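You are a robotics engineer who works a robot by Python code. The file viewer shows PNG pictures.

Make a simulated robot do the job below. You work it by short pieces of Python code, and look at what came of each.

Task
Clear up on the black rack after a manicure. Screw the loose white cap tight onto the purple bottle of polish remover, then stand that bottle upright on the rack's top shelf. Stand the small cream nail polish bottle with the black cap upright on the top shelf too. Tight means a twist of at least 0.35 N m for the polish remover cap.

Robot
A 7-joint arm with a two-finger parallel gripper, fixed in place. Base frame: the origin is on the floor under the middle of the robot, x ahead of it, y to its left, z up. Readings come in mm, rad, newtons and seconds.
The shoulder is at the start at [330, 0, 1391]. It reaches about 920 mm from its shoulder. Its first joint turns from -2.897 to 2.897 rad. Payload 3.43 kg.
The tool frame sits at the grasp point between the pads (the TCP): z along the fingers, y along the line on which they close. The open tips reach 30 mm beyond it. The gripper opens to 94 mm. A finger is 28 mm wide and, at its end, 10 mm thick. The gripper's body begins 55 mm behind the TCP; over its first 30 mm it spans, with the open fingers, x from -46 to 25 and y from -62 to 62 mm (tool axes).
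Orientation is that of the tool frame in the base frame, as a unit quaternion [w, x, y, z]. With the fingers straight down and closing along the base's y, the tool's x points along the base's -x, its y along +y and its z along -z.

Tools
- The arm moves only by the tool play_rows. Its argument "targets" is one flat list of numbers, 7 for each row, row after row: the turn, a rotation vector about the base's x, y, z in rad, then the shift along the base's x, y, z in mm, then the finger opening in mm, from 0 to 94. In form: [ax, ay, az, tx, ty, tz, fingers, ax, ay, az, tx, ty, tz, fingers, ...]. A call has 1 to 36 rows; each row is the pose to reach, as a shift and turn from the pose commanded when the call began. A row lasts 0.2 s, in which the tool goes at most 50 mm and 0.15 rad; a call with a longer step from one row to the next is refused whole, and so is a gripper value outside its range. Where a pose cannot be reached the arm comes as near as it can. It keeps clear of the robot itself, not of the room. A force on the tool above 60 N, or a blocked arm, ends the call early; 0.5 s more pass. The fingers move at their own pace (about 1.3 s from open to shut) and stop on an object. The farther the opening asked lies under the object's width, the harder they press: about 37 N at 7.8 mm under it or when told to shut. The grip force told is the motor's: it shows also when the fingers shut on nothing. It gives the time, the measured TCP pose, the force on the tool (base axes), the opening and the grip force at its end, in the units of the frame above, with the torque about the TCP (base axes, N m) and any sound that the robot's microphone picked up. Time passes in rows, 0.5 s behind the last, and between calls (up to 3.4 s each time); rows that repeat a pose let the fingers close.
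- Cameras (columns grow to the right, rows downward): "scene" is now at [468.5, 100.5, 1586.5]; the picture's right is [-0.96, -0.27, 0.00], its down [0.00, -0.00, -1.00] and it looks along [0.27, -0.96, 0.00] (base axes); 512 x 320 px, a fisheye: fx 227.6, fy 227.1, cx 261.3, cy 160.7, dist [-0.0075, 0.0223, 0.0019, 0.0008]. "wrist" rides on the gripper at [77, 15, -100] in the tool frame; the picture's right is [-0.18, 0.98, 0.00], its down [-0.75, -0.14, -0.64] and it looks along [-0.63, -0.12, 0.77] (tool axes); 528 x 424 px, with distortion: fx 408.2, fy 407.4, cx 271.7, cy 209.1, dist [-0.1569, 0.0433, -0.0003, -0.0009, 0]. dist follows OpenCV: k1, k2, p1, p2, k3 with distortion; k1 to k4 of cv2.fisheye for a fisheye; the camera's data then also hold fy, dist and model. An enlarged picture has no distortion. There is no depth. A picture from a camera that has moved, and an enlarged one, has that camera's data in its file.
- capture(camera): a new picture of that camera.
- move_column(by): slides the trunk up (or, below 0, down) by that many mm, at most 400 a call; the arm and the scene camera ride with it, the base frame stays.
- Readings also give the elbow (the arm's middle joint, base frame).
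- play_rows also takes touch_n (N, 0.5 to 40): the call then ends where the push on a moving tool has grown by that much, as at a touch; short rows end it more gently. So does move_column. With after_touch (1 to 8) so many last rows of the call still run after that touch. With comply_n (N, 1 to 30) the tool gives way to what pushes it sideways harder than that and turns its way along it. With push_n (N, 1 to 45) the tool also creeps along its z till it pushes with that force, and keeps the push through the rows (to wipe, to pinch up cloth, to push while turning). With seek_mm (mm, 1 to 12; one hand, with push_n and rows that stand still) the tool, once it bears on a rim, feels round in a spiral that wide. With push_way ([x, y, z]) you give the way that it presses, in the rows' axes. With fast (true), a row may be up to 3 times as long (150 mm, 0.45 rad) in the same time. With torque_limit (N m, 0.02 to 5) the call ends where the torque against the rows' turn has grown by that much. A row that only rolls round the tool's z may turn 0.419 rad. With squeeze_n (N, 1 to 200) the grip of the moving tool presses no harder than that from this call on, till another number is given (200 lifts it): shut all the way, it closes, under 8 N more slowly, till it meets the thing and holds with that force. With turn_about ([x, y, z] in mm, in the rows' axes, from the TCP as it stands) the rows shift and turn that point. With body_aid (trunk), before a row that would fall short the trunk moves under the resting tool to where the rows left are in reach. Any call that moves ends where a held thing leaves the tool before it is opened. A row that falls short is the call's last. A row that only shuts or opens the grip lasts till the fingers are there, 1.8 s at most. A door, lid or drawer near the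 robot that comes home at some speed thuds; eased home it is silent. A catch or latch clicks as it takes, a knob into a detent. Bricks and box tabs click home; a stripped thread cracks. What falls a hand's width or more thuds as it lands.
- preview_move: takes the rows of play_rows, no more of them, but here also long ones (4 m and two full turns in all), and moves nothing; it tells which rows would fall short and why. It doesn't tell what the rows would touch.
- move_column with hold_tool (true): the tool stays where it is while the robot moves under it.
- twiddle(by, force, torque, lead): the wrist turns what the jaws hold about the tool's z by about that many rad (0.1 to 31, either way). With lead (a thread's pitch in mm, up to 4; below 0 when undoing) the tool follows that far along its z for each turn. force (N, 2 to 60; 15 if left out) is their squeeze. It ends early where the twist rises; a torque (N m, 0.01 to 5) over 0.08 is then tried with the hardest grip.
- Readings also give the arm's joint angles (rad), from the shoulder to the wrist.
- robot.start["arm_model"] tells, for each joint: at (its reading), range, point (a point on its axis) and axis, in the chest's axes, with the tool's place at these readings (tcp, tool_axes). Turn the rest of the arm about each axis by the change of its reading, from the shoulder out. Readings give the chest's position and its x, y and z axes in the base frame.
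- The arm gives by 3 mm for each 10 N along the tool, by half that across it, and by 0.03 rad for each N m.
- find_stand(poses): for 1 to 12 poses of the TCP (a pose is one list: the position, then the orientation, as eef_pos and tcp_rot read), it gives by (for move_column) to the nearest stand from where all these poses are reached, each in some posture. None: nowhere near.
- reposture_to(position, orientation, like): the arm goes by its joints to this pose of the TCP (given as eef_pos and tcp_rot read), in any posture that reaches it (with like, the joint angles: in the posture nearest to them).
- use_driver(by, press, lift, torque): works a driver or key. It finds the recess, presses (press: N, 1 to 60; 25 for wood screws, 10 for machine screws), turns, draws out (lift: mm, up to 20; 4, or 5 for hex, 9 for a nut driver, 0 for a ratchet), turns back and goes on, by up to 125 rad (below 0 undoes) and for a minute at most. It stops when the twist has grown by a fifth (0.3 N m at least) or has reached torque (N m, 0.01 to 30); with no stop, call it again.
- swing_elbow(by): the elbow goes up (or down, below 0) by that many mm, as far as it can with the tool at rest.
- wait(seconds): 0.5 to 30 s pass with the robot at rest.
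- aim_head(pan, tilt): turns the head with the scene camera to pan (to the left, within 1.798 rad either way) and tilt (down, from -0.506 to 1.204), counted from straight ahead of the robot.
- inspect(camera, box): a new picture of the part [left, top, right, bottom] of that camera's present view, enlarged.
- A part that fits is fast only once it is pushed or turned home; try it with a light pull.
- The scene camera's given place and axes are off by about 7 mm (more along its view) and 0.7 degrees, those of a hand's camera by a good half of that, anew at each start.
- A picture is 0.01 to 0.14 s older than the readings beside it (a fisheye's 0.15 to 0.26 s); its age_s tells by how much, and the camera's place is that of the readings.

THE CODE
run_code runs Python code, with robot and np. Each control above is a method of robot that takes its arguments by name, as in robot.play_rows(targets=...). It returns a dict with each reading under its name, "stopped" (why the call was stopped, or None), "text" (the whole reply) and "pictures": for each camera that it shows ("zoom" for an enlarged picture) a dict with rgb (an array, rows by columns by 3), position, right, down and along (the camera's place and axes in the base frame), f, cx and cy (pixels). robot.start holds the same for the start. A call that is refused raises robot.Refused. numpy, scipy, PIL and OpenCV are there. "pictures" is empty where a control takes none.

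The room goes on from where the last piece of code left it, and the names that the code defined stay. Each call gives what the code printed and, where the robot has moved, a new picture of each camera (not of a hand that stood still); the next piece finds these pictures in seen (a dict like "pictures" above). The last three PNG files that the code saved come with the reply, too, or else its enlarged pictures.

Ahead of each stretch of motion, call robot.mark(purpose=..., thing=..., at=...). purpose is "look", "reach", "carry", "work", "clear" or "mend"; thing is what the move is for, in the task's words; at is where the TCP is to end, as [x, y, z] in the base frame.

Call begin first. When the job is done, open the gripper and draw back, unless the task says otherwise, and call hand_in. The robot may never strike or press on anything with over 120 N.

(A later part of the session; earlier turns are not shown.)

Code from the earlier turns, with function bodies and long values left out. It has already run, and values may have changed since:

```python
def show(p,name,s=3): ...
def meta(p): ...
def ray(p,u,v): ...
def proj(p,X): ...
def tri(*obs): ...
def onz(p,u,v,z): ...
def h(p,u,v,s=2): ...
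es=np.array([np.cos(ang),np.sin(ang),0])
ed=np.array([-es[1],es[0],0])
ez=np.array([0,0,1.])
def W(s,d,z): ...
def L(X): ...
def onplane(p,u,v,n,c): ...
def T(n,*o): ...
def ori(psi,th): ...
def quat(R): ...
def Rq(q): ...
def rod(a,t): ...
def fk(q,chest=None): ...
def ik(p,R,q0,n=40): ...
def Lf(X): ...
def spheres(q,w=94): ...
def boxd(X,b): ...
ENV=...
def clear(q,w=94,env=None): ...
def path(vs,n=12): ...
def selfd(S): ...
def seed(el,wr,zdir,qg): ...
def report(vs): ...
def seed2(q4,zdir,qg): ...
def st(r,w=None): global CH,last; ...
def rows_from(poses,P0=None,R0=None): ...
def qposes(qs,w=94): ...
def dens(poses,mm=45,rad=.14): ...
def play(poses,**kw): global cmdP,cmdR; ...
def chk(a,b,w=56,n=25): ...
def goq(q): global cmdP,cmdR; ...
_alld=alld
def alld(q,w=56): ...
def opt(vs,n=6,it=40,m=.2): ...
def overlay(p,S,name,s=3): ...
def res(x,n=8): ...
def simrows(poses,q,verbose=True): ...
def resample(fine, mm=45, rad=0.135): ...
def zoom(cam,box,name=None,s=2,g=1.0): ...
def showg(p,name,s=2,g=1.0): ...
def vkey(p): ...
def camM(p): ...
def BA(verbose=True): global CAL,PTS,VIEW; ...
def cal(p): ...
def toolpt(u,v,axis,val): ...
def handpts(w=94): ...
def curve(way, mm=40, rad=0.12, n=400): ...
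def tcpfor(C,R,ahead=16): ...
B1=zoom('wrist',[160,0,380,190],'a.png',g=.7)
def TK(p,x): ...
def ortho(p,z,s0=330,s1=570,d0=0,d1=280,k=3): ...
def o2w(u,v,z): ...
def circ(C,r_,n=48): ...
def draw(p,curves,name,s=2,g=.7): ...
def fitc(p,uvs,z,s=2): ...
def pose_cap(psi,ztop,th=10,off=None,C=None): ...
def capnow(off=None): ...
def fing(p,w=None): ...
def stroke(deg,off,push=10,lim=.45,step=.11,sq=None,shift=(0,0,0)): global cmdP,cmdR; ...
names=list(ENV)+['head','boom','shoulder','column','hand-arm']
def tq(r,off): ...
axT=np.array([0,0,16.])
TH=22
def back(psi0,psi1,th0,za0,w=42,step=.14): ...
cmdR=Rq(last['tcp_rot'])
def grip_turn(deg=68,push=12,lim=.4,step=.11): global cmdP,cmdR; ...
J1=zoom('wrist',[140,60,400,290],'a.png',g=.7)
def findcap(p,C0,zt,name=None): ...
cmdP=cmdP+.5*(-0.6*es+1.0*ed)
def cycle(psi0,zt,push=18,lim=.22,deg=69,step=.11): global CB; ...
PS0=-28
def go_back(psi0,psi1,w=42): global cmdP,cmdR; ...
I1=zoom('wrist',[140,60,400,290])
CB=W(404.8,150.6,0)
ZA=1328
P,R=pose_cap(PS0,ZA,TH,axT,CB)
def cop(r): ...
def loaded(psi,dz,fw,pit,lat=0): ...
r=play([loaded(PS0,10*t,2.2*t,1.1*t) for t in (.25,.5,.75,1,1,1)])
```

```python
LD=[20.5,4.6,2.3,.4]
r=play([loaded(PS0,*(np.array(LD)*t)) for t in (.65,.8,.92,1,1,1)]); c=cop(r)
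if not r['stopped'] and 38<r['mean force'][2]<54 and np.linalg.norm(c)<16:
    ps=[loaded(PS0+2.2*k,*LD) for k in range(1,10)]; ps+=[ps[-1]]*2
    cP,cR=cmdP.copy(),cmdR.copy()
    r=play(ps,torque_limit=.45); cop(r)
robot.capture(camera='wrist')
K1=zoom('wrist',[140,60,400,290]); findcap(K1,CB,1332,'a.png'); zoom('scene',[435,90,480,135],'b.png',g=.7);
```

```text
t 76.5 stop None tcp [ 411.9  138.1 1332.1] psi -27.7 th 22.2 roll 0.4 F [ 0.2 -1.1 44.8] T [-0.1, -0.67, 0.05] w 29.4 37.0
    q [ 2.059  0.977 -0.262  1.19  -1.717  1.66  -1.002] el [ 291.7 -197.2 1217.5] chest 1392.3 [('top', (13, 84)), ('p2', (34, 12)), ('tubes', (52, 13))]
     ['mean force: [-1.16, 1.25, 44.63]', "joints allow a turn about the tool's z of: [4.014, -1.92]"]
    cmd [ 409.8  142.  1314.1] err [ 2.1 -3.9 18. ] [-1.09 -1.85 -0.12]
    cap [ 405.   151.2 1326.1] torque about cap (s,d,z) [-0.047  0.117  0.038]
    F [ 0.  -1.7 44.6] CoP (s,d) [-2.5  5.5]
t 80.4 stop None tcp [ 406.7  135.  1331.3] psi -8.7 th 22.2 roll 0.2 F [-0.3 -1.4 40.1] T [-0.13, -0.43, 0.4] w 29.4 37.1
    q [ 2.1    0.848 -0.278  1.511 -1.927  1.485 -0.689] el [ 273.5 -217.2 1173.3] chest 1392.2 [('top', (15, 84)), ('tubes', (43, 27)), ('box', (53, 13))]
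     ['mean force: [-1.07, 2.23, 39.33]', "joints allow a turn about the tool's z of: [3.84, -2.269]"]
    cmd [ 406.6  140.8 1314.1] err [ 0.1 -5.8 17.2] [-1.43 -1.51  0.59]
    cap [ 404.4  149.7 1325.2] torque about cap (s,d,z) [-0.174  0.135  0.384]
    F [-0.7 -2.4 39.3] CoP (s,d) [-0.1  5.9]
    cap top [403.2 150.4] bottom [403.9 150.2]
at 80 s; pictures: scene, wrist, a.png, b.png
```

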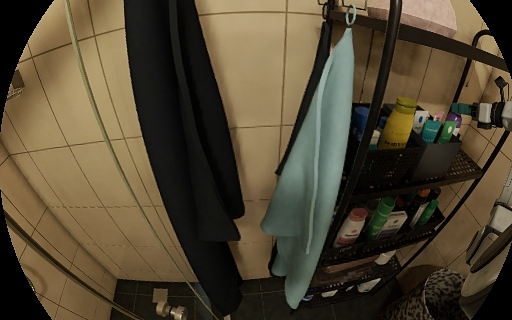

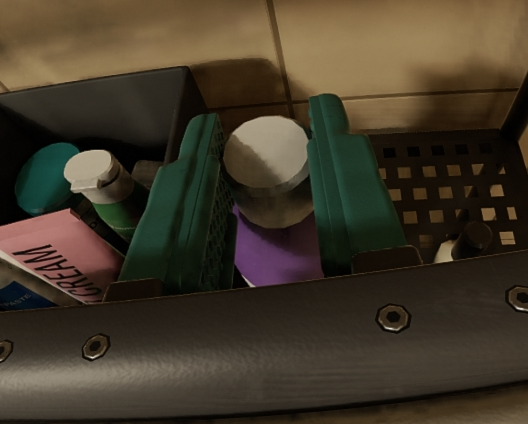

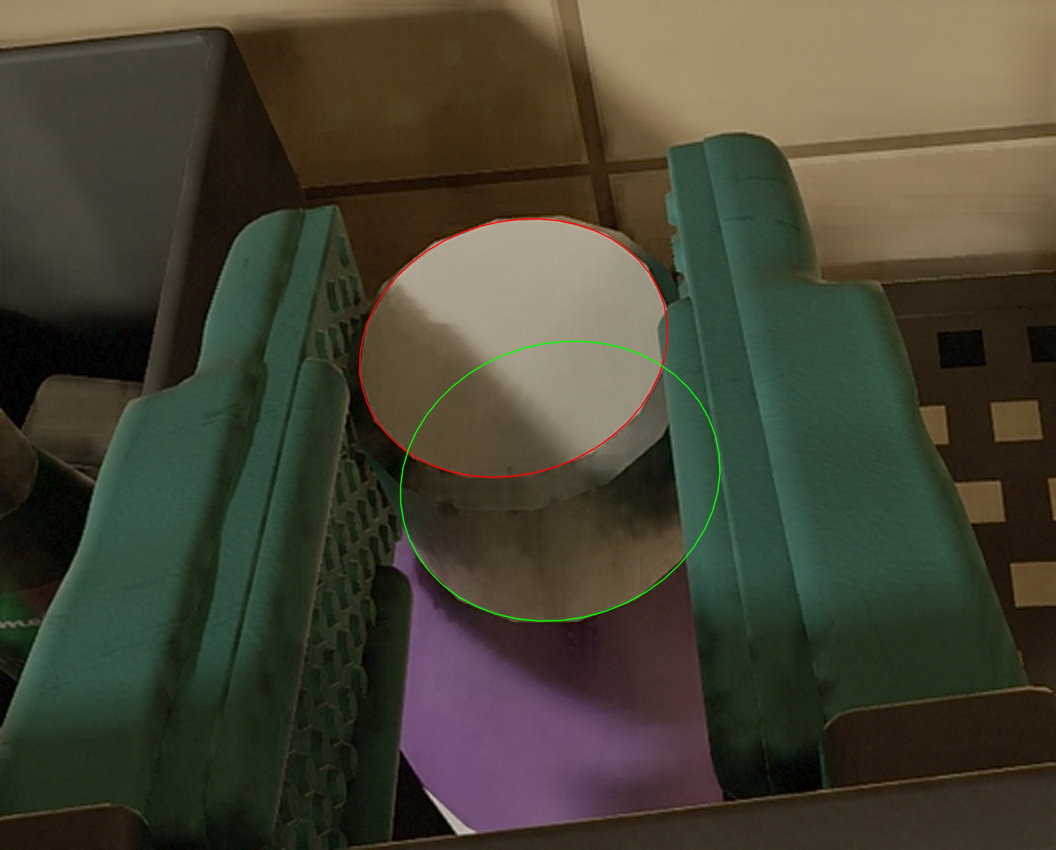

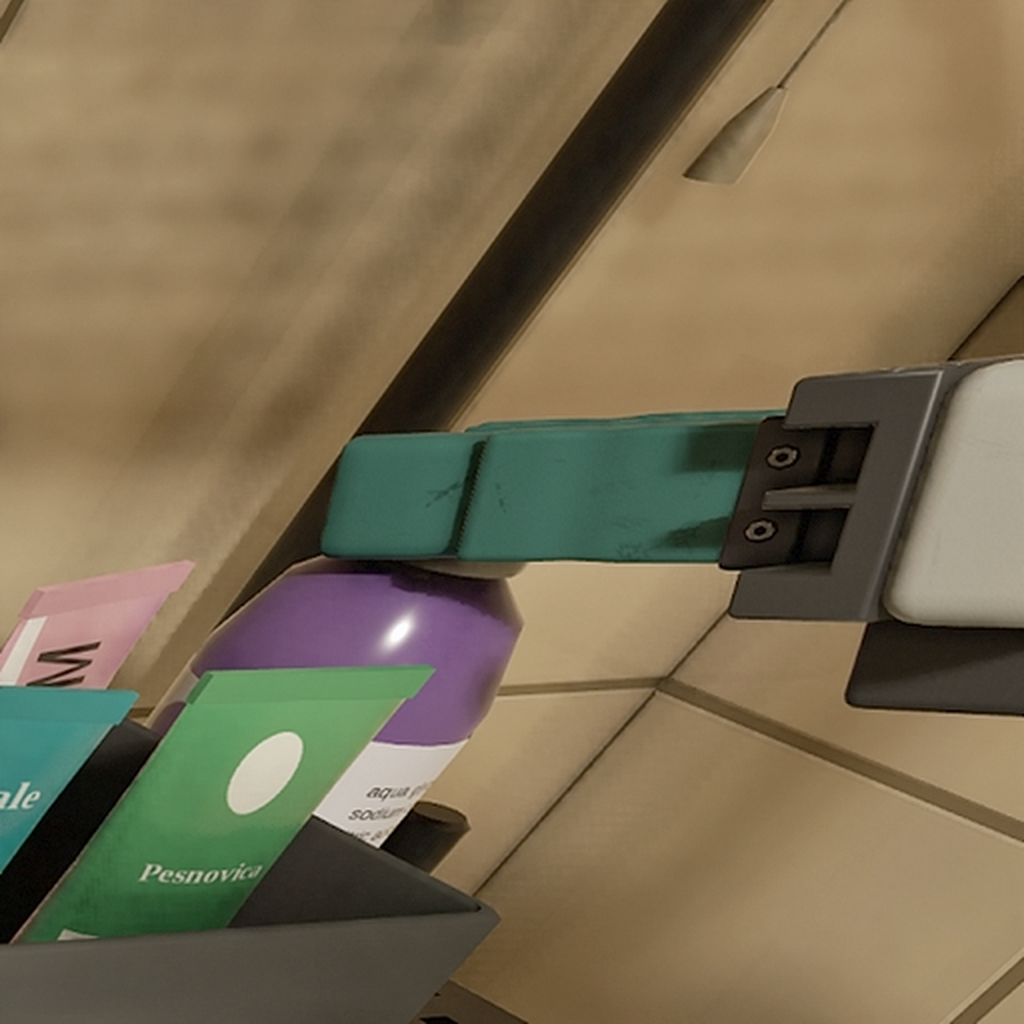

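```python
PS1=PS0+2.2*9; LD2=[26,5.2,2.75,.4]
ps=[loaded(PS1+a,*(np.array(LD)+(np.array(LD2)-LD)*t)) for a,t in ((.5,.4),(1.2,.8),(2.5,1),(4,1),(5.7,1),(7.4,1),(9.1,1),(10.8,1),(10.8,1),(10.8,1))]
r=play(ps,torque_limit=.2); cop(r)
robot.capture(camera='wrist')
K1=zoom('wrist',[140,60,400,290]); findcap(K1,CB,1332,'a.png'); zoom('scene',[435,90,480,135],'b.png',g=.7);
```

```text
t 83.2 stop None tcp [ 404.1  136.5 1328.8] psi 1.8 th 22.2 roll 0.0 F [-0.9 -0.2 43.2] T [-0.37, -0.48, 0.43] w 29.7 36.8
    q [ 2.108  0.792 -0.293  1.658 -2.087  1.421 -0.515] el [ 265.8 -221.7 1155.1] chest 1392.2 [('top', (18, 84)), ('tubes', (28, 27)), ('box', (50, 13))]
     ['mean force: [0.76, 0.42, 43.32]', "joints allow a turn about the tool's z of: [4.014, -2.618]"]
    cmd [ 404.8  141.3 1308.7] err [-0.7 -4.8 20.1] [-1.94 -1.62  0.77]
    cap [ 404.5  151.3 1322.7] torque about cap (s,d,z) [-0.045  0.117  0.417]
    F [-0.8  0.2 43.3] CoP (s,d) [ 0.7 -1.8]
    cap top [404.1 150.3] bottom [404.4 150.3]
at 83 s; pictures: scene, wrist, a.png, b.png
```

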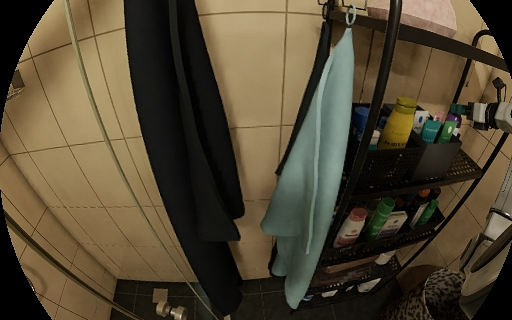

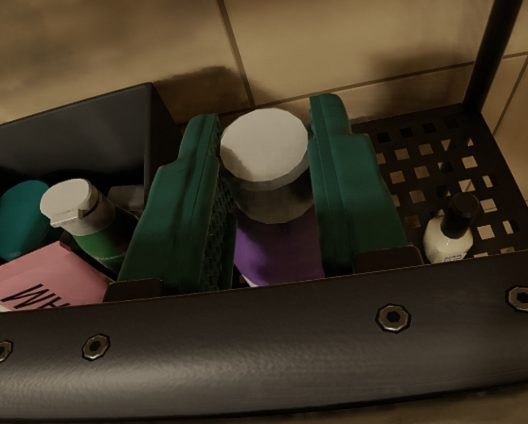

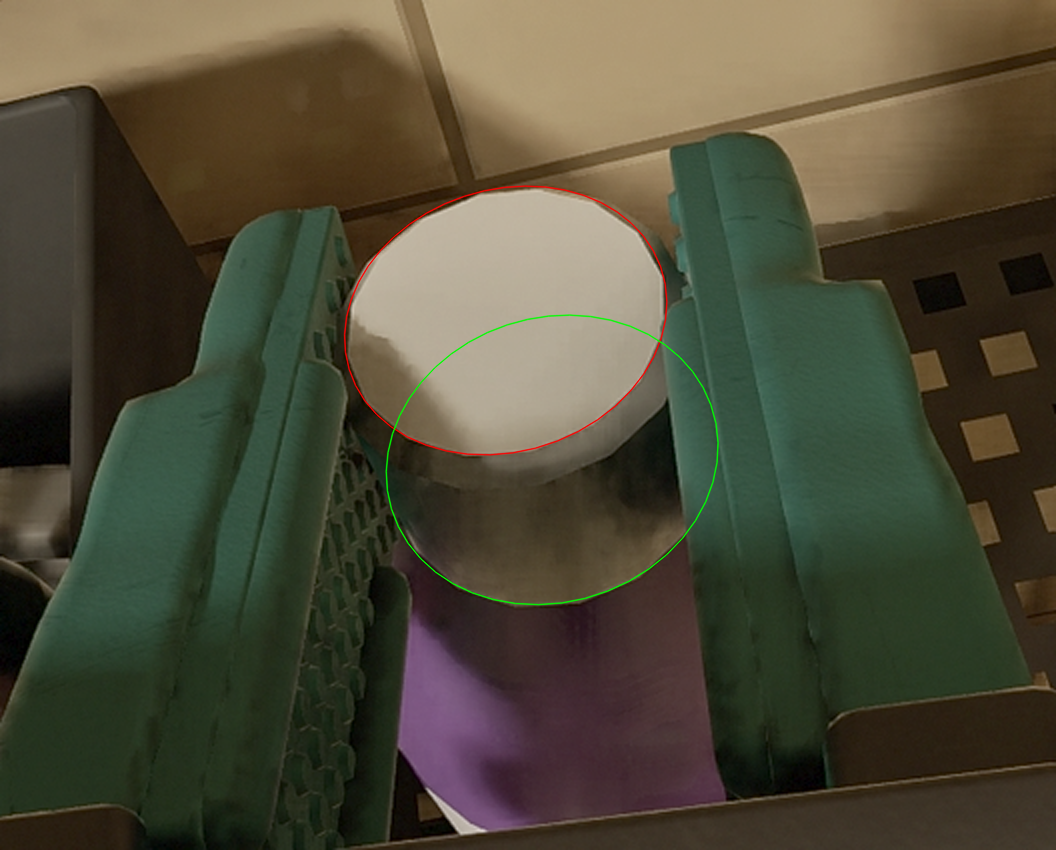

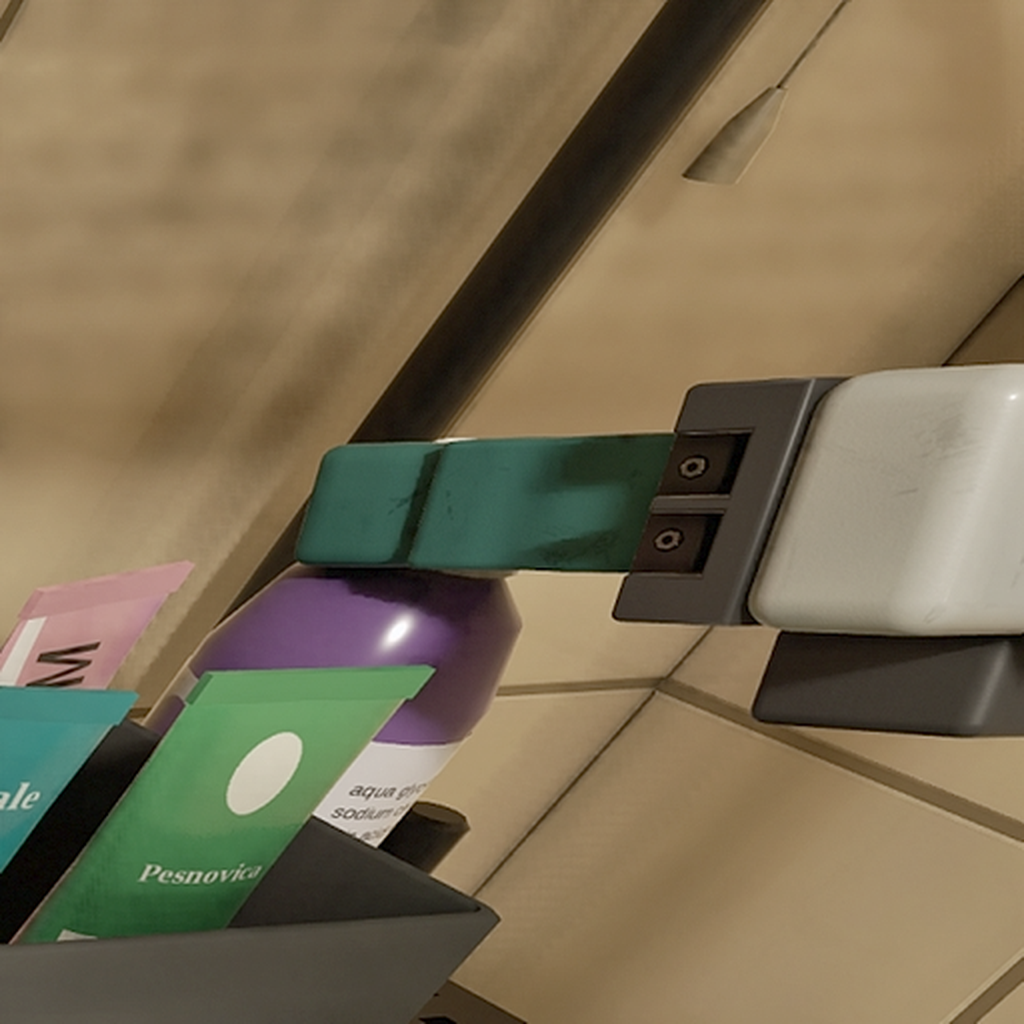

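```python
PS2=PS1+10.8; ZG=1322.7; CB=W(404.5,151,0)
def pc(s,d,z,psi,th=22,w=0,off=axT): return (*pose_cap(psi,z,th,off,W(s,d,0)),w)
un=[loaded(PS2,*(np.array(LD2)*(1-t)+np.array([3.8,0,0,0])*t)) for t in (.3,.6,.85,1)]
sv=(cmdP.copy(),cmdR.copy()); cmdP,cmdR=un[-1][:2]
lift=curve([pc(404.8,150,ZG+8.5,PS2),pc(408,110,ZG+8.5,PS2),pc(412,15,ZG+9,PS2+2),pc(412,-22,ZG+60,8),pc(405,-25,1620,15),pc(400,-18,1705,15)],mm=36,rad=.1)
cmdP,cmdR=sv
pre=[pc(404.8,150.6,ZG+5,PS2),pc(404.8,148,ZG+8.5,PS2),pc(405.5,138,ZG+8.5,PS2)]
ps=un+pre+lift
q=np.array(last['joint angles'])
for p_ in ps+[pc(395,60,1700,15),pc(390,120,1695,15)]:
    q,e=ik(p_[0]-ez*1.5,p_[1],q); D=_alld(q,30); print(L(p_[0]+p_[1]@axT),q.round(2),round(e,3),L(fk(q)[2][3]),{n:round(v) for n,v in zip(names,D) if v<40})
print(len(ps),robot.preview_move(targets=rows_from(ps))['text'])
```

```text
[ 404.9  154.6 1308.7] [ 2.11  0.78 -0.31  1.65 -2.12  1.42 -0.51] 0.0 [ 258.  -224.7 1153.4] {'top': 31, 'tubes': 24}
[ 404.8  153.1 1315.3] [ 2.11  0.78 -0.3   1.66 -2.11  1.42 -0.51] 0.0 [ 259.  -224.7 1154.5] {'top': 25, 'tubes': 25}
[ 404.6  151.8 1320.9] [ 2.11  0.79 -0.3   1.66 -2.1   1.41 -0.51] 0.0 [ 259.7 -224.6 1155.4] {'top': 21, 'tubes': 26}
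[ 404.5  151.  1324.2] [ 2.11  0.79 -0.29  1.67 -2.1   1.41 -0.5 ] 0.0 [ 260.2 -224.6 1156. ] {'top': 18, 'tubes': 27}
[ 404.8  150.6 1327.7] [ 2.11  0.79 -0.29  1.67 -2.1   1.42 -0.5 ] 0.0 [ 261.9 -224.1 1158.2] {'top': 15, 'tubes': 30}
[ 404.8  148.  1331.2] [ 2.11  0.8  -0.29  1.67 -2.09  1.42 -0.49] 0.0 [ 263.4 -224.7 1159.6] {'top': 11, 'tubes': 32}
[ 405.5  138.  1331.2] [ 2.13  0.79 -0.28  1.69 -2.08  1.44 -0.5 ] 0.0 [ 262.9 -229.9 1157.1] {'top': 11, 'tubes': 34}
[ 407.3  121.6 1331.2] [ 2.15  0.78 -0.28  1.71 -2.07  1.47 -0.5 ] 0.0 [ 262.3 -238.2 1153.4] {'top': 11}
[ 409.3   85.9 1331.2] [ 2.21  0.75 -0.26  1.77 -2.03  1.52 -0.51] 0.0 [ 259.9 -255.9 1145.6] {'top': 19}
[ 410.9   50.3 1331.4] [ 2.27  0.72 -0.24  1.82 -1.99  1.57 -0.51] 0.0 [ 256.7 -273.1 1138.5] {}
[ 412.    15.4 1331.7] [ 2.32  0.7  -0.22  1.87 -1.96  1.62 -0.51] 0.0 [ 252.8 -289.4 1132.2] {'column': 36}
[ 412.1  -11.4 1354.1] [ 2.36  0.73 -0.19  1.91 -1.94  1.67 -0.45] 0.0 [ 262.7 -299.6 1141.8] {'column': 30}
[ 412.   -22.1 1386.2] [ 2.37  0.81 -0.17  1.92 -1.93  1.7  -0.37] 0.0 [ 280.4 -301.8 1162.6] {'column': 37}
[ 411.5  -23.1 1421.5] [ 2.36  0.9  -0.16  1.92 -1.94  1.73 -0.28] 0.0 [ 299.7 -299.  1189.9] {}
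[ 410.7  -23.8 1457.8] [ 2.35  0.99 -0.15  1.9  -1.94  1.75 -0.21] 0.0 [ 317.4 -295.8 1220.6] {'top': 36}
[ 409.8  -24.3 1492.7] [ 2.34  1.09 -0.14  1.87 -1.94  1.77 -0.15] 0.0 [ 331.8 -292.5 1252.2] {'top': 25}
[ 408.7  -24.6 1528.3] [ 2.33  1.18 -0.13  1.82 -1.94  1.79 -0.09] 0.0 [ 343.5 -289.1 1285.9] {'top': 30}
[ 407.4  -24.9 1564.1] [ 2.32  1.28 -0.12  1.76 -1.94  1.81 -0.06] 0.0 [ 351.8 -285.9 1320.7] {}
[ 405.9  -25.  1599.4] [ 2.31  1.37 -0.11  1.69 -1.94  1.82 -0.03] 0.0 [ 356.7 -282.8 1355.5] {}
[ 404.3  -24.7 1633.9] [ 2.31  1.46 -0.11  1.61 -1.94  1.83 -0.03] 0.0 [ 358.2 -279.8 1389.6] {}
[ 402.3  -21.9 1669.5] [ 2.29  1.56 -0.1   1.52 -1.94  1.84 -0.03] 0.0 [ 356.4 -275.7 1424.9] {}
[ 400.  -18. 1705.] [ 2.28  1.65 -0.1   1.41 -1.95  1.84 -0.04] 0.0 [ 351.  -271.6 1460.4] {}
[ 395.   60. 1700.] [ 2.17  1.66 -0.19  1.36 -2.04  1.74 -0.02] 0.0 [ 342.5 -228.7 1463.1] {}
[ 390.  120. 1695.] [ 2.08  1.67 -0.25  1.29 -2.1   1.66 -0.02] 0.0 [ 331.9 -195.9 1466.9] {}
22 every row is in reach
at 83 s; pictures: scene, wrist
```

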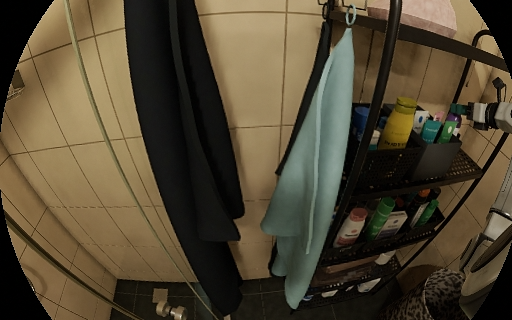

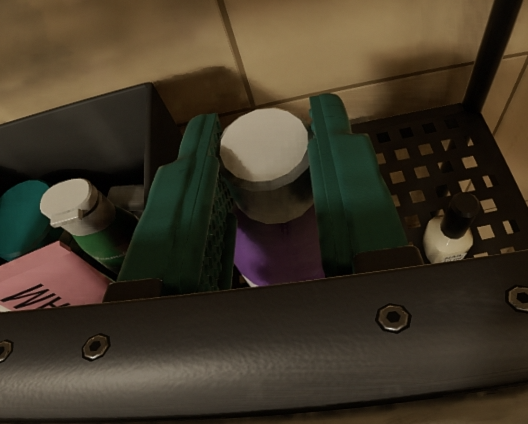

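```python
robot.mark(purpose='carry',thing='purple bottle of polish remover',at=[float(v) for v in pc(385,125,1689,15)[0]])
r=play(un+[pre[0],pre[1],pre[1],pre[1]]); tq(r,axT)
if r['mean force'][2]<-1 and capnow(axT)[2]>ZG+3.5:
    r=play([pre[2]]+lift); tq(r,axT)
    WT=robot.capture(camera='wrist')['pictures']['wrist']; WT['cam']='wrist'; showg(WT,'a.png',2,.7)
```

```text
t 84.9 stop None tcp [ 405.1  134.3 1335.5] psi 2.3 th 22.4 roll -0.5 F [ 0.6 -0.  -2.9] T [0.05, 0.03, -0.01] w 29.7 37.3
    q [ 2.11   0.806 -0.288  1.669 -2.091  1.436 -0.485] el [ 266.2 -221.7 1160.1] chest 1392.3 [('top', (9, 84)), ('tubes', (34, 27)), ('box', (58, 13))]
     ['mean force: [0.34, -0.18, -2.37]', "joints allow a turn about the tool's z of: [4.014, -2.618]"]
    cmd [ 404.1  133.2 1337.2] err [ 1.   1.1 -1.7] [ 0.63 -0.09  0.11]
    cap [ 405.6  149.1 1329.4] torque about cap (s,d,z) [-0.024  0.01  -0.012]
t 88.6 stop None tcp [ 396.5  -32.3 1711.1] psi 14.6 th 22.3 roll -0.3 F [ 0.5  0.6 -3.1] T [0.01, 0.01, 0.0] w 29.9 36.9
    q [ 2.361  1.674 -0.194  1.405 -1.841  1.759 -0.003] el [ 351.2 -294.5 1466.8] chest 1392.7 [('bag', (164, 13)), ('top', (175, 13)), ('p2', (178, 47))]
     ["joints allow a turn about the tool's z of: [2.967, -2.967]"]
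    cmd [ 396.2  -32.3 1711. ] err [0.3 0.  0.1] [ 0.43 -0.09  0.28]
    cap [ 400.3  -17.9 1705. ] torque about cap (s,d,z) [ 0.027 -0.009  0.006]
at 89 s; pictures: scene, wrist, a.png
```

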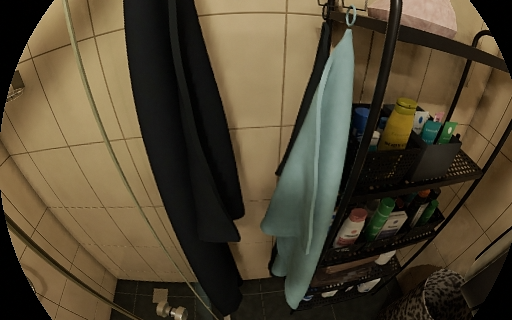

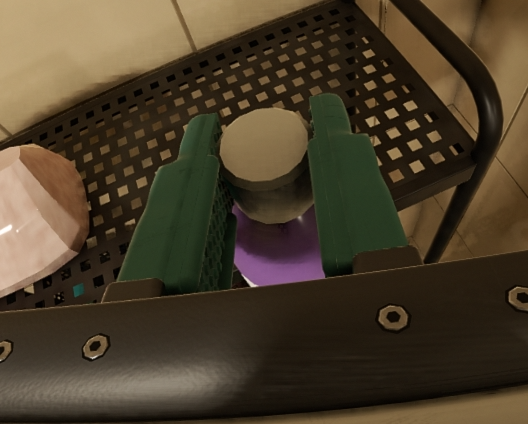

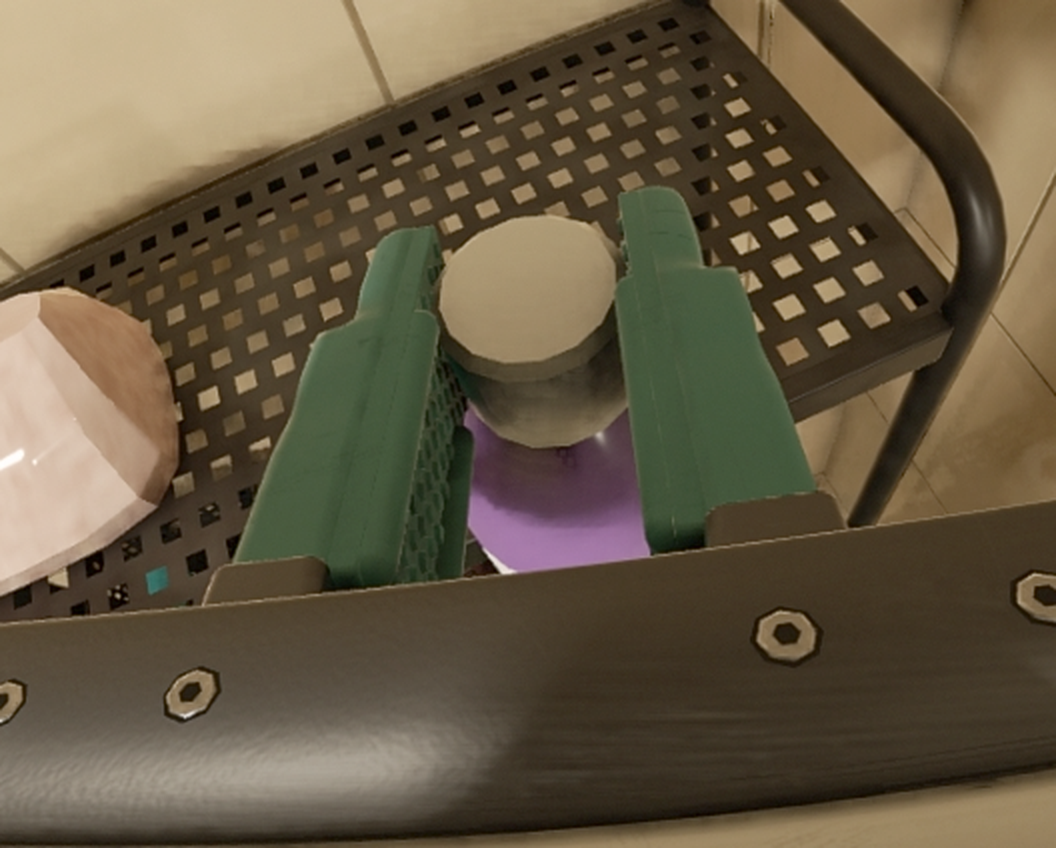

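```python
c=cal(WT); a=L(onz(*h(c,950,324),1514)); print('corner',a,'bag',L(onz(*h(c,178,450),1525)))
ZT=ZG+(1514-1148.7)
if abs(a[0]-570)<8:
    ps=curve([pc(388,70,1705,13),pc(380,130,ZT+7,12)],mm=30); qe,m=simrows(ps,np.array(last['joint angles']))
    r=play(ps); tq(r,axT)
    P1=cmdP.copy(); R1=cmdR.copy()
    r=play([(P1-ez*z,R1,0) for z in np.arange(2,15,1.5)],touch_n=3); tq(r,axT)
    cmdP=np.r_[P1[:2],cmdP[2]]; cmdR=R1
    zoom('wrist',[140,60,400,290],'a.png',g=.7)
```

```text
corner [ 569.8   41.7 1514. ] bag [ 239.7  116.8 1525. ]
sim end [ 2.13  1.7  -0.34  1.27 -1.97  1.58 -0.01] [ 335.8 -207.5 1476.8] {}
t 90.9 stop None tcp [ 377.2  113.  1700.5] psi 12.1 th 22.1 roll -0.4 F [-0.3 -0.7 -3.2] T [0.08, 0.04, -0.01] w 29.9 37.0
    q [ 2.129  1.705 -0.339  1.265 -1.977  1.587 -0.003] el [ 335.7 -208.  1475.3] chest 1392.2 [('bag', (117, 27)), ('wall', (140, 14)), ('top', (145, 4))]
     ["joints allow a turn about the tool's z of: [3.316, -2.967]"]
    cmd [ 376.9  115.5 1701. ] err [ 0.3 -2.5 -0.5] [ 0.3  -0.28 -0.3 ]
    cap [ 380.3  127.4 1694.5] torque about cap (s,d,z) [-0.036  0.013 -0.013]
t 92.8 stop stopped in row 7: the force on the tool changed by as much as was asked; the commanded pose now lies on the row's line, as far along as the tool got tcp [ 376.8  114.6 1693.1] psi 12.1 th 22.1 roll -0.4 F [-0.1 -0.  -2.1] T [0.01, 0.03, 0.02] w 29.9 36.6
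    q [ 2.133  1.686 -0.344  1.29  -1.979  1.581  0.002] el [ 335.1 -210.  1469.6] chest 1392.1 [('bag', (110, 27)), ('wall', (139, 14)), ('top', (144, 7))]
     ["joints allow a turn about the tool's z of: [3.316, -2.967]", "stopped in row 7: the force on the tool changed by as much as was asked; the commanded pose now lies on the row's line, as far along as the tool got"]
    cmd [ 376.8  114.6 1693.1] err [0. 0. 0.] [0. 0. 0.]
    cap [ 379.9  129.1 1687.1] torque about cap (s,d,z) [ 0.003 -0.023  0.018]
at 93 s; pictures: scene, wrist, a.png
```

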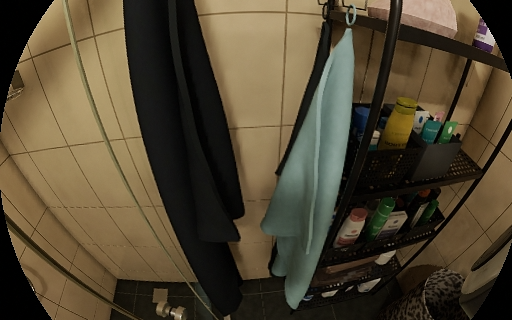

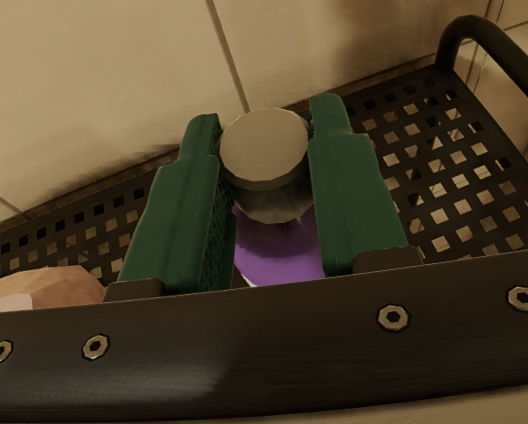

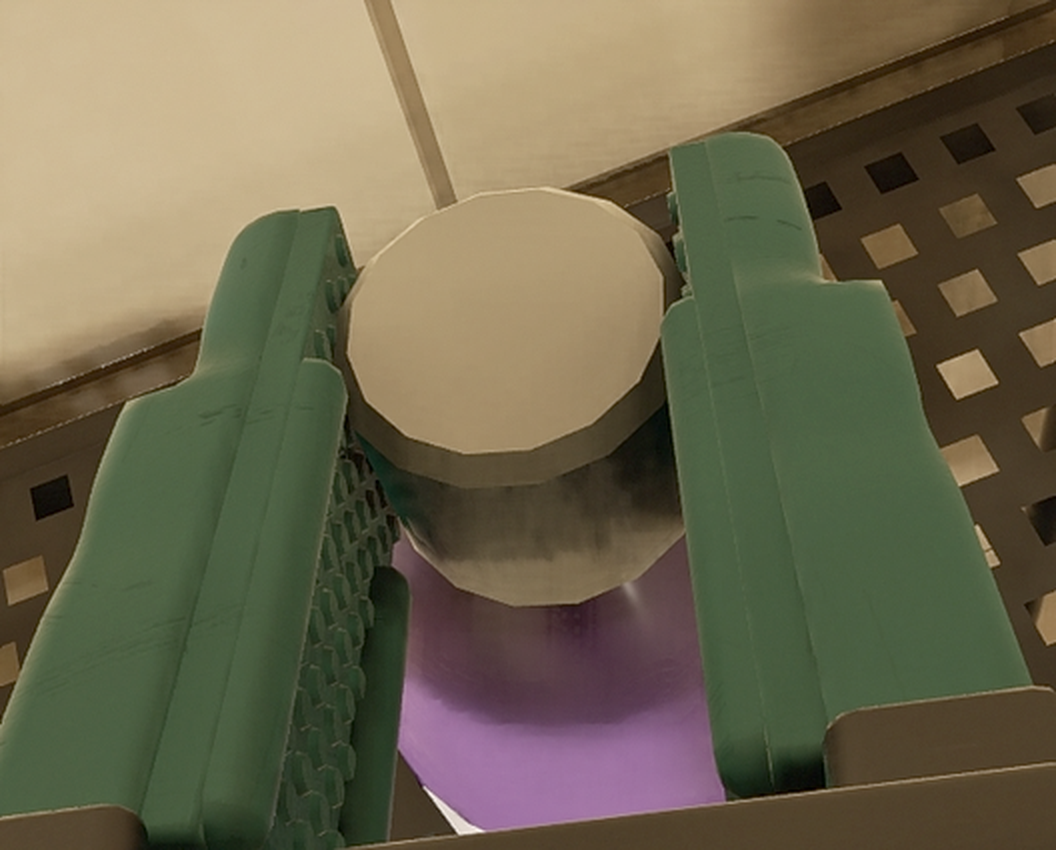

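```python
print('polish check',tri(h(cal(B1),256,40),h(cal(J1),975,372))[0].round(1),PTS['polish'].round(1))
P1=cmdP-ez*1.3; R1=cmdR.copy()
robot.mark(purpose='clear',thing='purple bottle of polish remover',at=[float(v) for v in pc(368,50,1692,12)[0]])
ps0=[(P1,R1,0),(P1,R1,44),(P1,R1,44)]
cmdP0=cmdP.copy(); cmdP=P1
ps1=curve([pc(372,88,1690,12,w=44),pc(375,45,1685,12,w=44)],mm=28); cmdP=cmdP0
r=play(ps0+ps1)
WU=robot.capture(camera='wrist')['pictures']['wrist']; WU['cam']='wrist'; showg(WU,'b.png',2,.7)
ENV['bottle']=[352,408,101,157,1514,1698]; names=list(ENV)+['head','boom','shoulder','column','hand-arm']
PL=L(PTS['polish']); ZP=1202
ps=curve([pc(405,-10,1610,12,w=40),pc(450,-20,1450,11,w=40),pc(475,15,1290,10,w=40),pc(494,126,1218,10,w=40),pc(PL[0],PL[1],ZP,10,w=40)],mm=45)
ps=ps[:-1]+[((ps[-2][0]*.35+ps[-1][0]*.65),ps[-1][1],40),ps[-1]]
qe,m=simrows(ps,np.array(last['joint angles'])); print(len(ps),m)
if m>15:
    robot.mark(purpose='reach',thing='small cream nail polish bottle',at=[float(v) for v in ps[-1][0]]); r=play(ps)
    robot.capture(camera='wrist'); N1=zoom('wrist',[140,60,400,290]); draw(N1,[circ(PTS['polish'],6.5)],'a.png')
```

```text
polish check [ 282.9 -708.1 1219. ] [ 284.1 -708.9 1218. ]
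t 95.4 stop None tcp [ 371.8   30.1 1691. ] psi 11.9 th 22.2 roll -0.1 F [-0.2 -0.2 -0.1] T [-0.01, -0.01, 0.02] w 43.8 0.1
    q [ 2.269  1.642 -0.265  1.445 -1.873  1.688  0.035] el [ 352.1 -260.  1455. ] chest 1392.2 [('bag', (117, 13)), ('top', (154, 47)), ('p2', (173, 47))]
     ["joints allow a turn about the tool's z of: [3.142, -2.967]"]
    cmd [ 371.9   30.5 1691. ] err [-0.1 -0.4  0. ] [0.25 0.   0.01]
sim end [ 2.17  0.74 -0.42  1.3  -2.05  1.07 -0.77] [ 254.8 -238.7 1142.9] {'top': 20, 'p2': 25, 'column': 14}
15 13.583190987806177
at 95 s; pictures: scene, wrist, b.png
```

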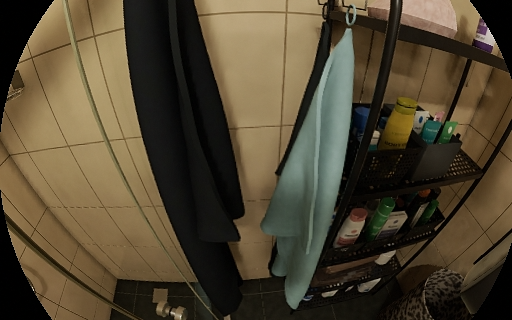

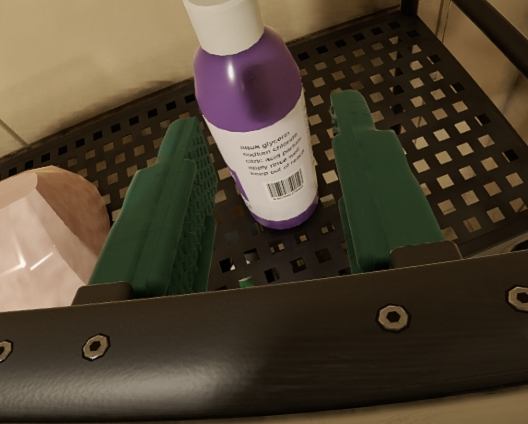

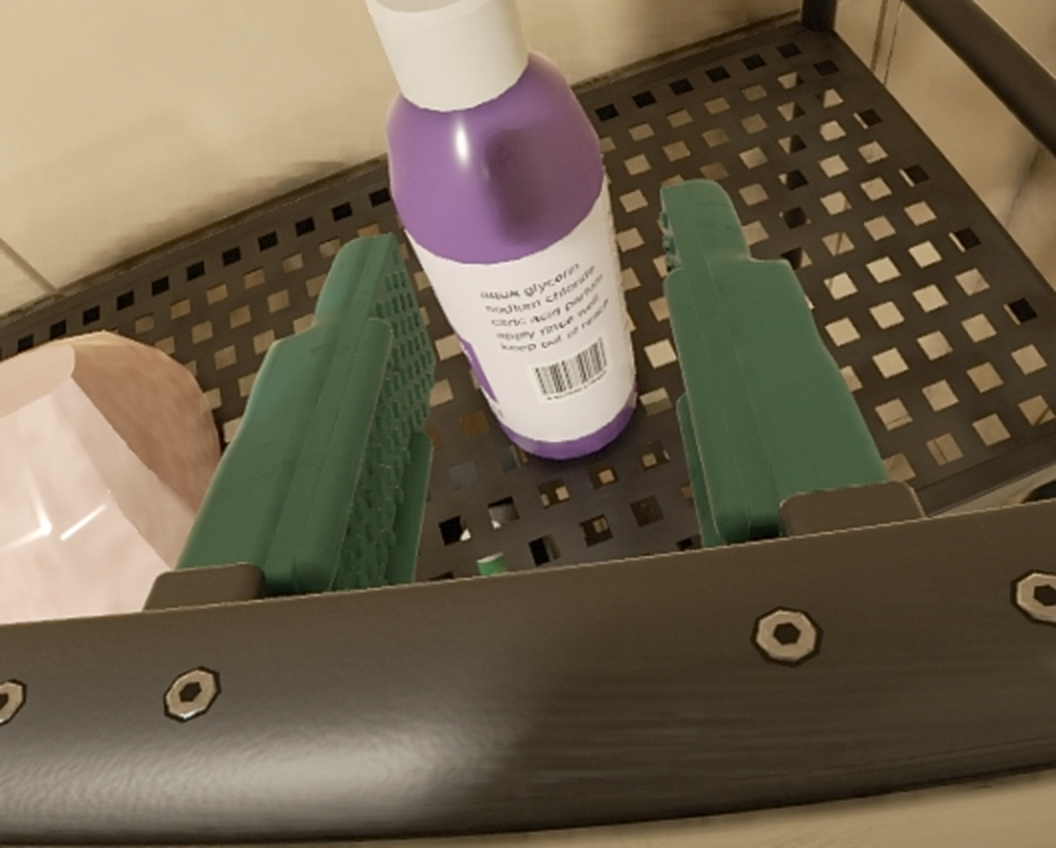

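```python
ps=curve([pc(405,-12,1610,12,w=40),pc(452,-22,1460,11,w=40),pc(480,40,1305,10,w=40),pc(494,126,1220,10,w=40),pc(PL[0],PL[1],ZP,10,w=40)],mm=45)
ps=ps[:-1]+[((ps[-2][0]*.35+ps[-1][0]*.65),ps[-1][1],40),ps[-1]]
qe,m=simrows(ps,np.array(last['joint angles'])); print(len(ps),m,robot.preview_move(targets=rows_from(ps))['text'])
if m>15:
    robot.mark(purpose='reach',thing='small cream nail polish bottle',at=[float(v) for v in ps[-1][0]]); r=play(ps)
    robot.capture(camera='wrist'); N1=zoom('wrist',[140,60,400,290]); draw(N1,[circ(PTS['polish'],6.5)],'a.png')
```

```text
sim end [ 2.17  0.74 -0.42  1.3  -2.05  1.07 -0.77] [ 254.7 -238.6 1142.9] {'top': 22, 'p2': 25, 'column': 22}
15 21.821059853381826 every row is in reach
t 98.9 stop None tcp [ 498.1  159.3 1207.2] psi 9.9 th 22.1 roll -0.3 F [-0.3 -0.3 -0.6] T [0.01, 0.0, 0.02] w 39.6 0.0
    q [ 2.168  0.744 -0.412  1.302 -2.054  1.072 -0.77 ] el [ 257.1 -238.4 1141.8] chest 1392.5 [('p2', (26, 76)), ('sh2', (37, 47)), ('low', (62, 47))]
     ["joints allow a turn about the tool's z of: [4.014, -2.269]"]
    cmd [ 499.9  159.3 1208. ] err [-1.8  0.  -0.8] [ 0.23 -0.2  -0.02]
at 99 s; pictures: scene, wrist, a.png
```

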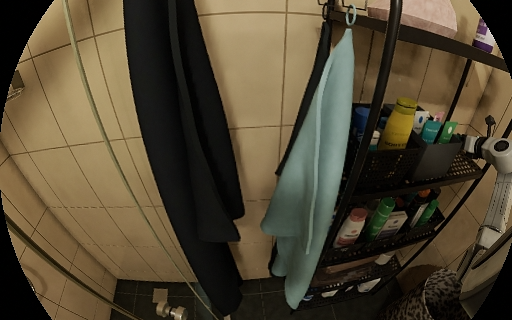

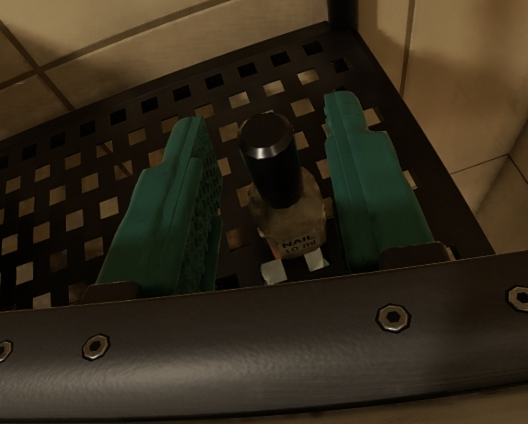

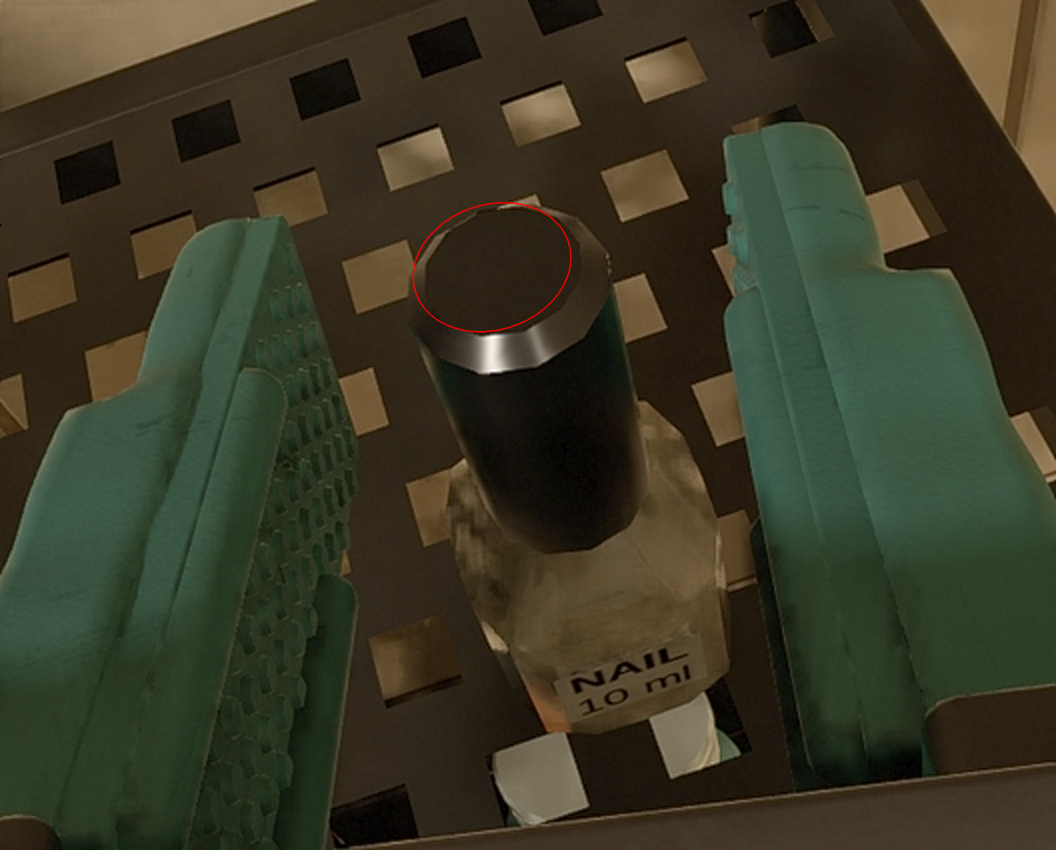

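```python
P1=cmdP+es*1.8+ez*2; R1=cmdR.copy()
r=play([(P1,R1,34),(P1,R1,0),(P1,R1,0)],squeeze_n=15); tq(r,axT); G=capnow(axT)
N2=zoom('wrist',[140,60,400,290],'a.png',g=.7)
c0=L(cmdP+cmdR@axT); ZT=G[2]+(1687.1-1322.7)
ps=curve([pc(c0[0]-1,c0[1]-6,c0[2]+14,10),pc(492,115,1240,10),pc(480,35,1310,10),pc(470,-22,1450,10),pc(466,-15,ZT+8,10),pc(468,45,ZT+28,10),pc(474,110,ZT+16,10),pc(475,120,ZT+7,10)],mm=40)
ps=[(cmdP+ez*6,cmdR,0)]+ps[:-1]+[((ps[-2][0]*.3+ps[-1][0]*.7),ps[-1][1],0),ps[-1]]
qe,m=simrows([(a,b,17) for a,b,_ in ps],np.array(last['joint angles'])); print(len(ps),m,robot.preview_move(targets=rows_from(ps))['text'])
print([tuple(L(a+b@axT).round()[1:]) for a,b,_ in ps], ZT)
```

```text
t 100.8 stop None tcp [ 501.8  159.6 1210.6] psi 10.0 th 22.0 roll -0.2 F [-0.5  0.1  0.7] T [-0.01, 0.01, 0.03] w 16.5 12.8
    q [ 2.166  0.75  -0.41   1.295 -2.053  1.073 -0.77 ] el [ 256.4 -236.9 1143.5] chest 1392.5 [('p2', (24, 76)), ('sh2', (38, 47)), ('low', (63, 47))]
     ['mean force: [0.61, 0.03, 0.72]', "joints allow a turn about the tool's z of: [4.014, -2.269]"]
    cmd [ 501.7  159.3 1210. ] err [0.1 0.3 0.6] [ 0.15 -0.15 -0.08]
    cap [ 504.3  174.2 1204.6] torque about cap (s,d,z) [-0.012 -0.015  0.022]
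sim end [ 2.2   1.43 -0.33  1.27 -1.96  1.48 -0.28] [ 350.9 -229.1 1376.3] {'top': 24, 'p2': 24, 'column': 23}
18 23.271452915629908 every row is in reach
[(np.float64(174.0), np.float64(1210.0)), (np.float64(149.0), np.float64(1228.0)), (np.float64(114.0), np.float64(1241.0)), (np.float64(82.0), np.float64(1262.0)), (np.float64(54.0), np.float64(1287.0)), (np.float64(31.0), np.float64(1316.0)), (np.float64(11.0), np.float64(1348.0)), (np.float64(-6.0), np.float64(1382.0)), (np.float64(-18.0), np.float64(1419.0)), (np.float64(-22.0), np.float64(1456.0)), (np.float64(-21.0), np.float64(1495.0)), (np.float64(-20.0), np.float64(1533.0)), (np.float64(-16.0), np.float64(1570.0)), (np.float64(12.0), np.float64(1592.0)), (np.float64(49.0), np.float64(1597.0)), (np.float64(86.0), np.float64(1592.0)), (np.float64(110.0), np.float64(1581.0)), (np.float64(120.0), np.float64(1576.0))] 1568.9999999999998
at 101 s; pictures: scene, wrist, a.png
```

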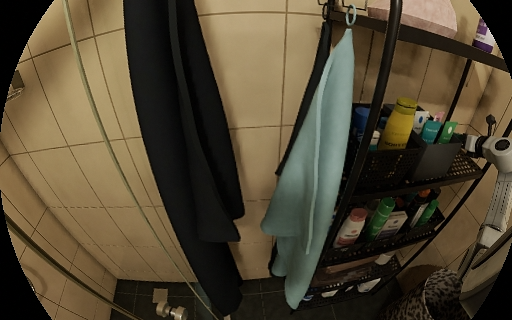

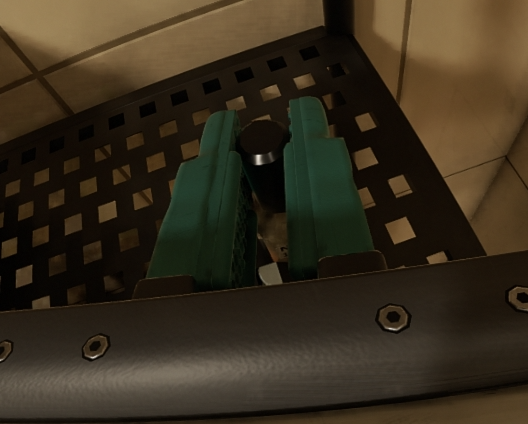

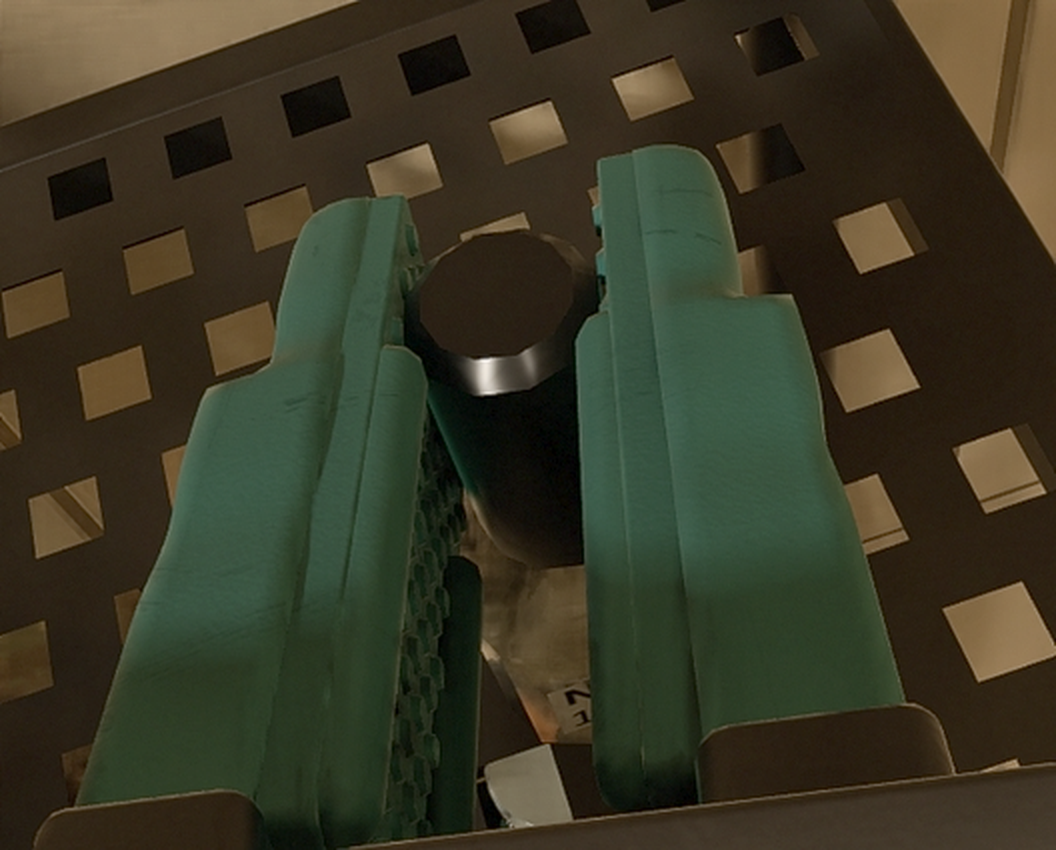

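```python
robot.mark(purpose='carry',thing='small cream nail polish bottle',at=[float(v) for v in pc(475,120,ZT,10)[0]])
r=play(ps); tq(r,axT)
N3=zoom('wrist',[140,60,400,290],'b.png',g=.7)
if not r['stopped'] and r['grip_width']>14:
    P1=cmdP.copy(); R1=cmdR.copy()
    r=play([(P1-ez*z,R1,0) for z in np.arange(2,12.1,1.25)],touch_n=2.5); tq(r,axT)
    cmdP=np.r_[P1[:2],cmdP[2]]; cmdR=R1
    zoom('wrist',[140,60,400,290],'a.png',g=.7); zoom('scene',[455,10,511,66],'c.png',g=.7)
```

```text
t 104.8 stop None tcp [ 474.   106.4 1581.9] psi 10.0 th 22.0 roll -0.2 F [-0.1 -0.9 -0.4] T [0.01, 0.02, 0.01] w 16.5 12.8
    q [ 2.194  1.429 -0.33   1.269 -1.962  1.482 -0.279] el [ 349.9 -225.4 1376.5] chest 1393.8 [('bottle', (30, 30)), ('top', (43, 47)), ('p2', (49, 61))]
     ["joints allow a turn about the tool's z of: [3.665, -2.793]"]
    cmd [ 472.4  105.4 1582. ] err [ 1.6  1.  -0.1] [ 0.15 -0.15 -0.08]
    cap [ 476.6  121.  1575.9] torque about cap (s,d,z) [-0.01  -0.01   0.011]
t 106.7 stop stopped in row 7: the force on the tool changed by as much as was asked; the commanded pose now lies on the row's line, as far along as the tool got tcp [ 472.8  105.5 1575.2] psi 9.9 th 21.9 roll -0.2 F [ 0.9 -0.5  1. ] T [-0.04, -0.01, 0.01] w 16.5 12.6
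    q [ 2.199  1.414 -0.332  1.286 -1.962  1.478 -0.279] el [ 349.9 -229.  1373.2] chest 1393.8 [('bottle', (31, 30)), ('top', (38, 47)), ('p2', (49, 61))]
     ["joints allow a turn about the tool's z of: [3.665, -2.793]", "stopped in row 7: the force on the tool changed by as much as was asked; the commanded pose now lies on the row's line, as far along as the tool got"]
    cmd [ 472.8  105.5 1575.2] err [0. 0. 0.] [0. 0. 0.]
    cap [ 475.4  120.2 1569.2] torque about cap (s,d,z) [ 0.025 -0.012  0.024]
at 107 s; pictures: scene, wrist, b.png, a.png, c.png
```

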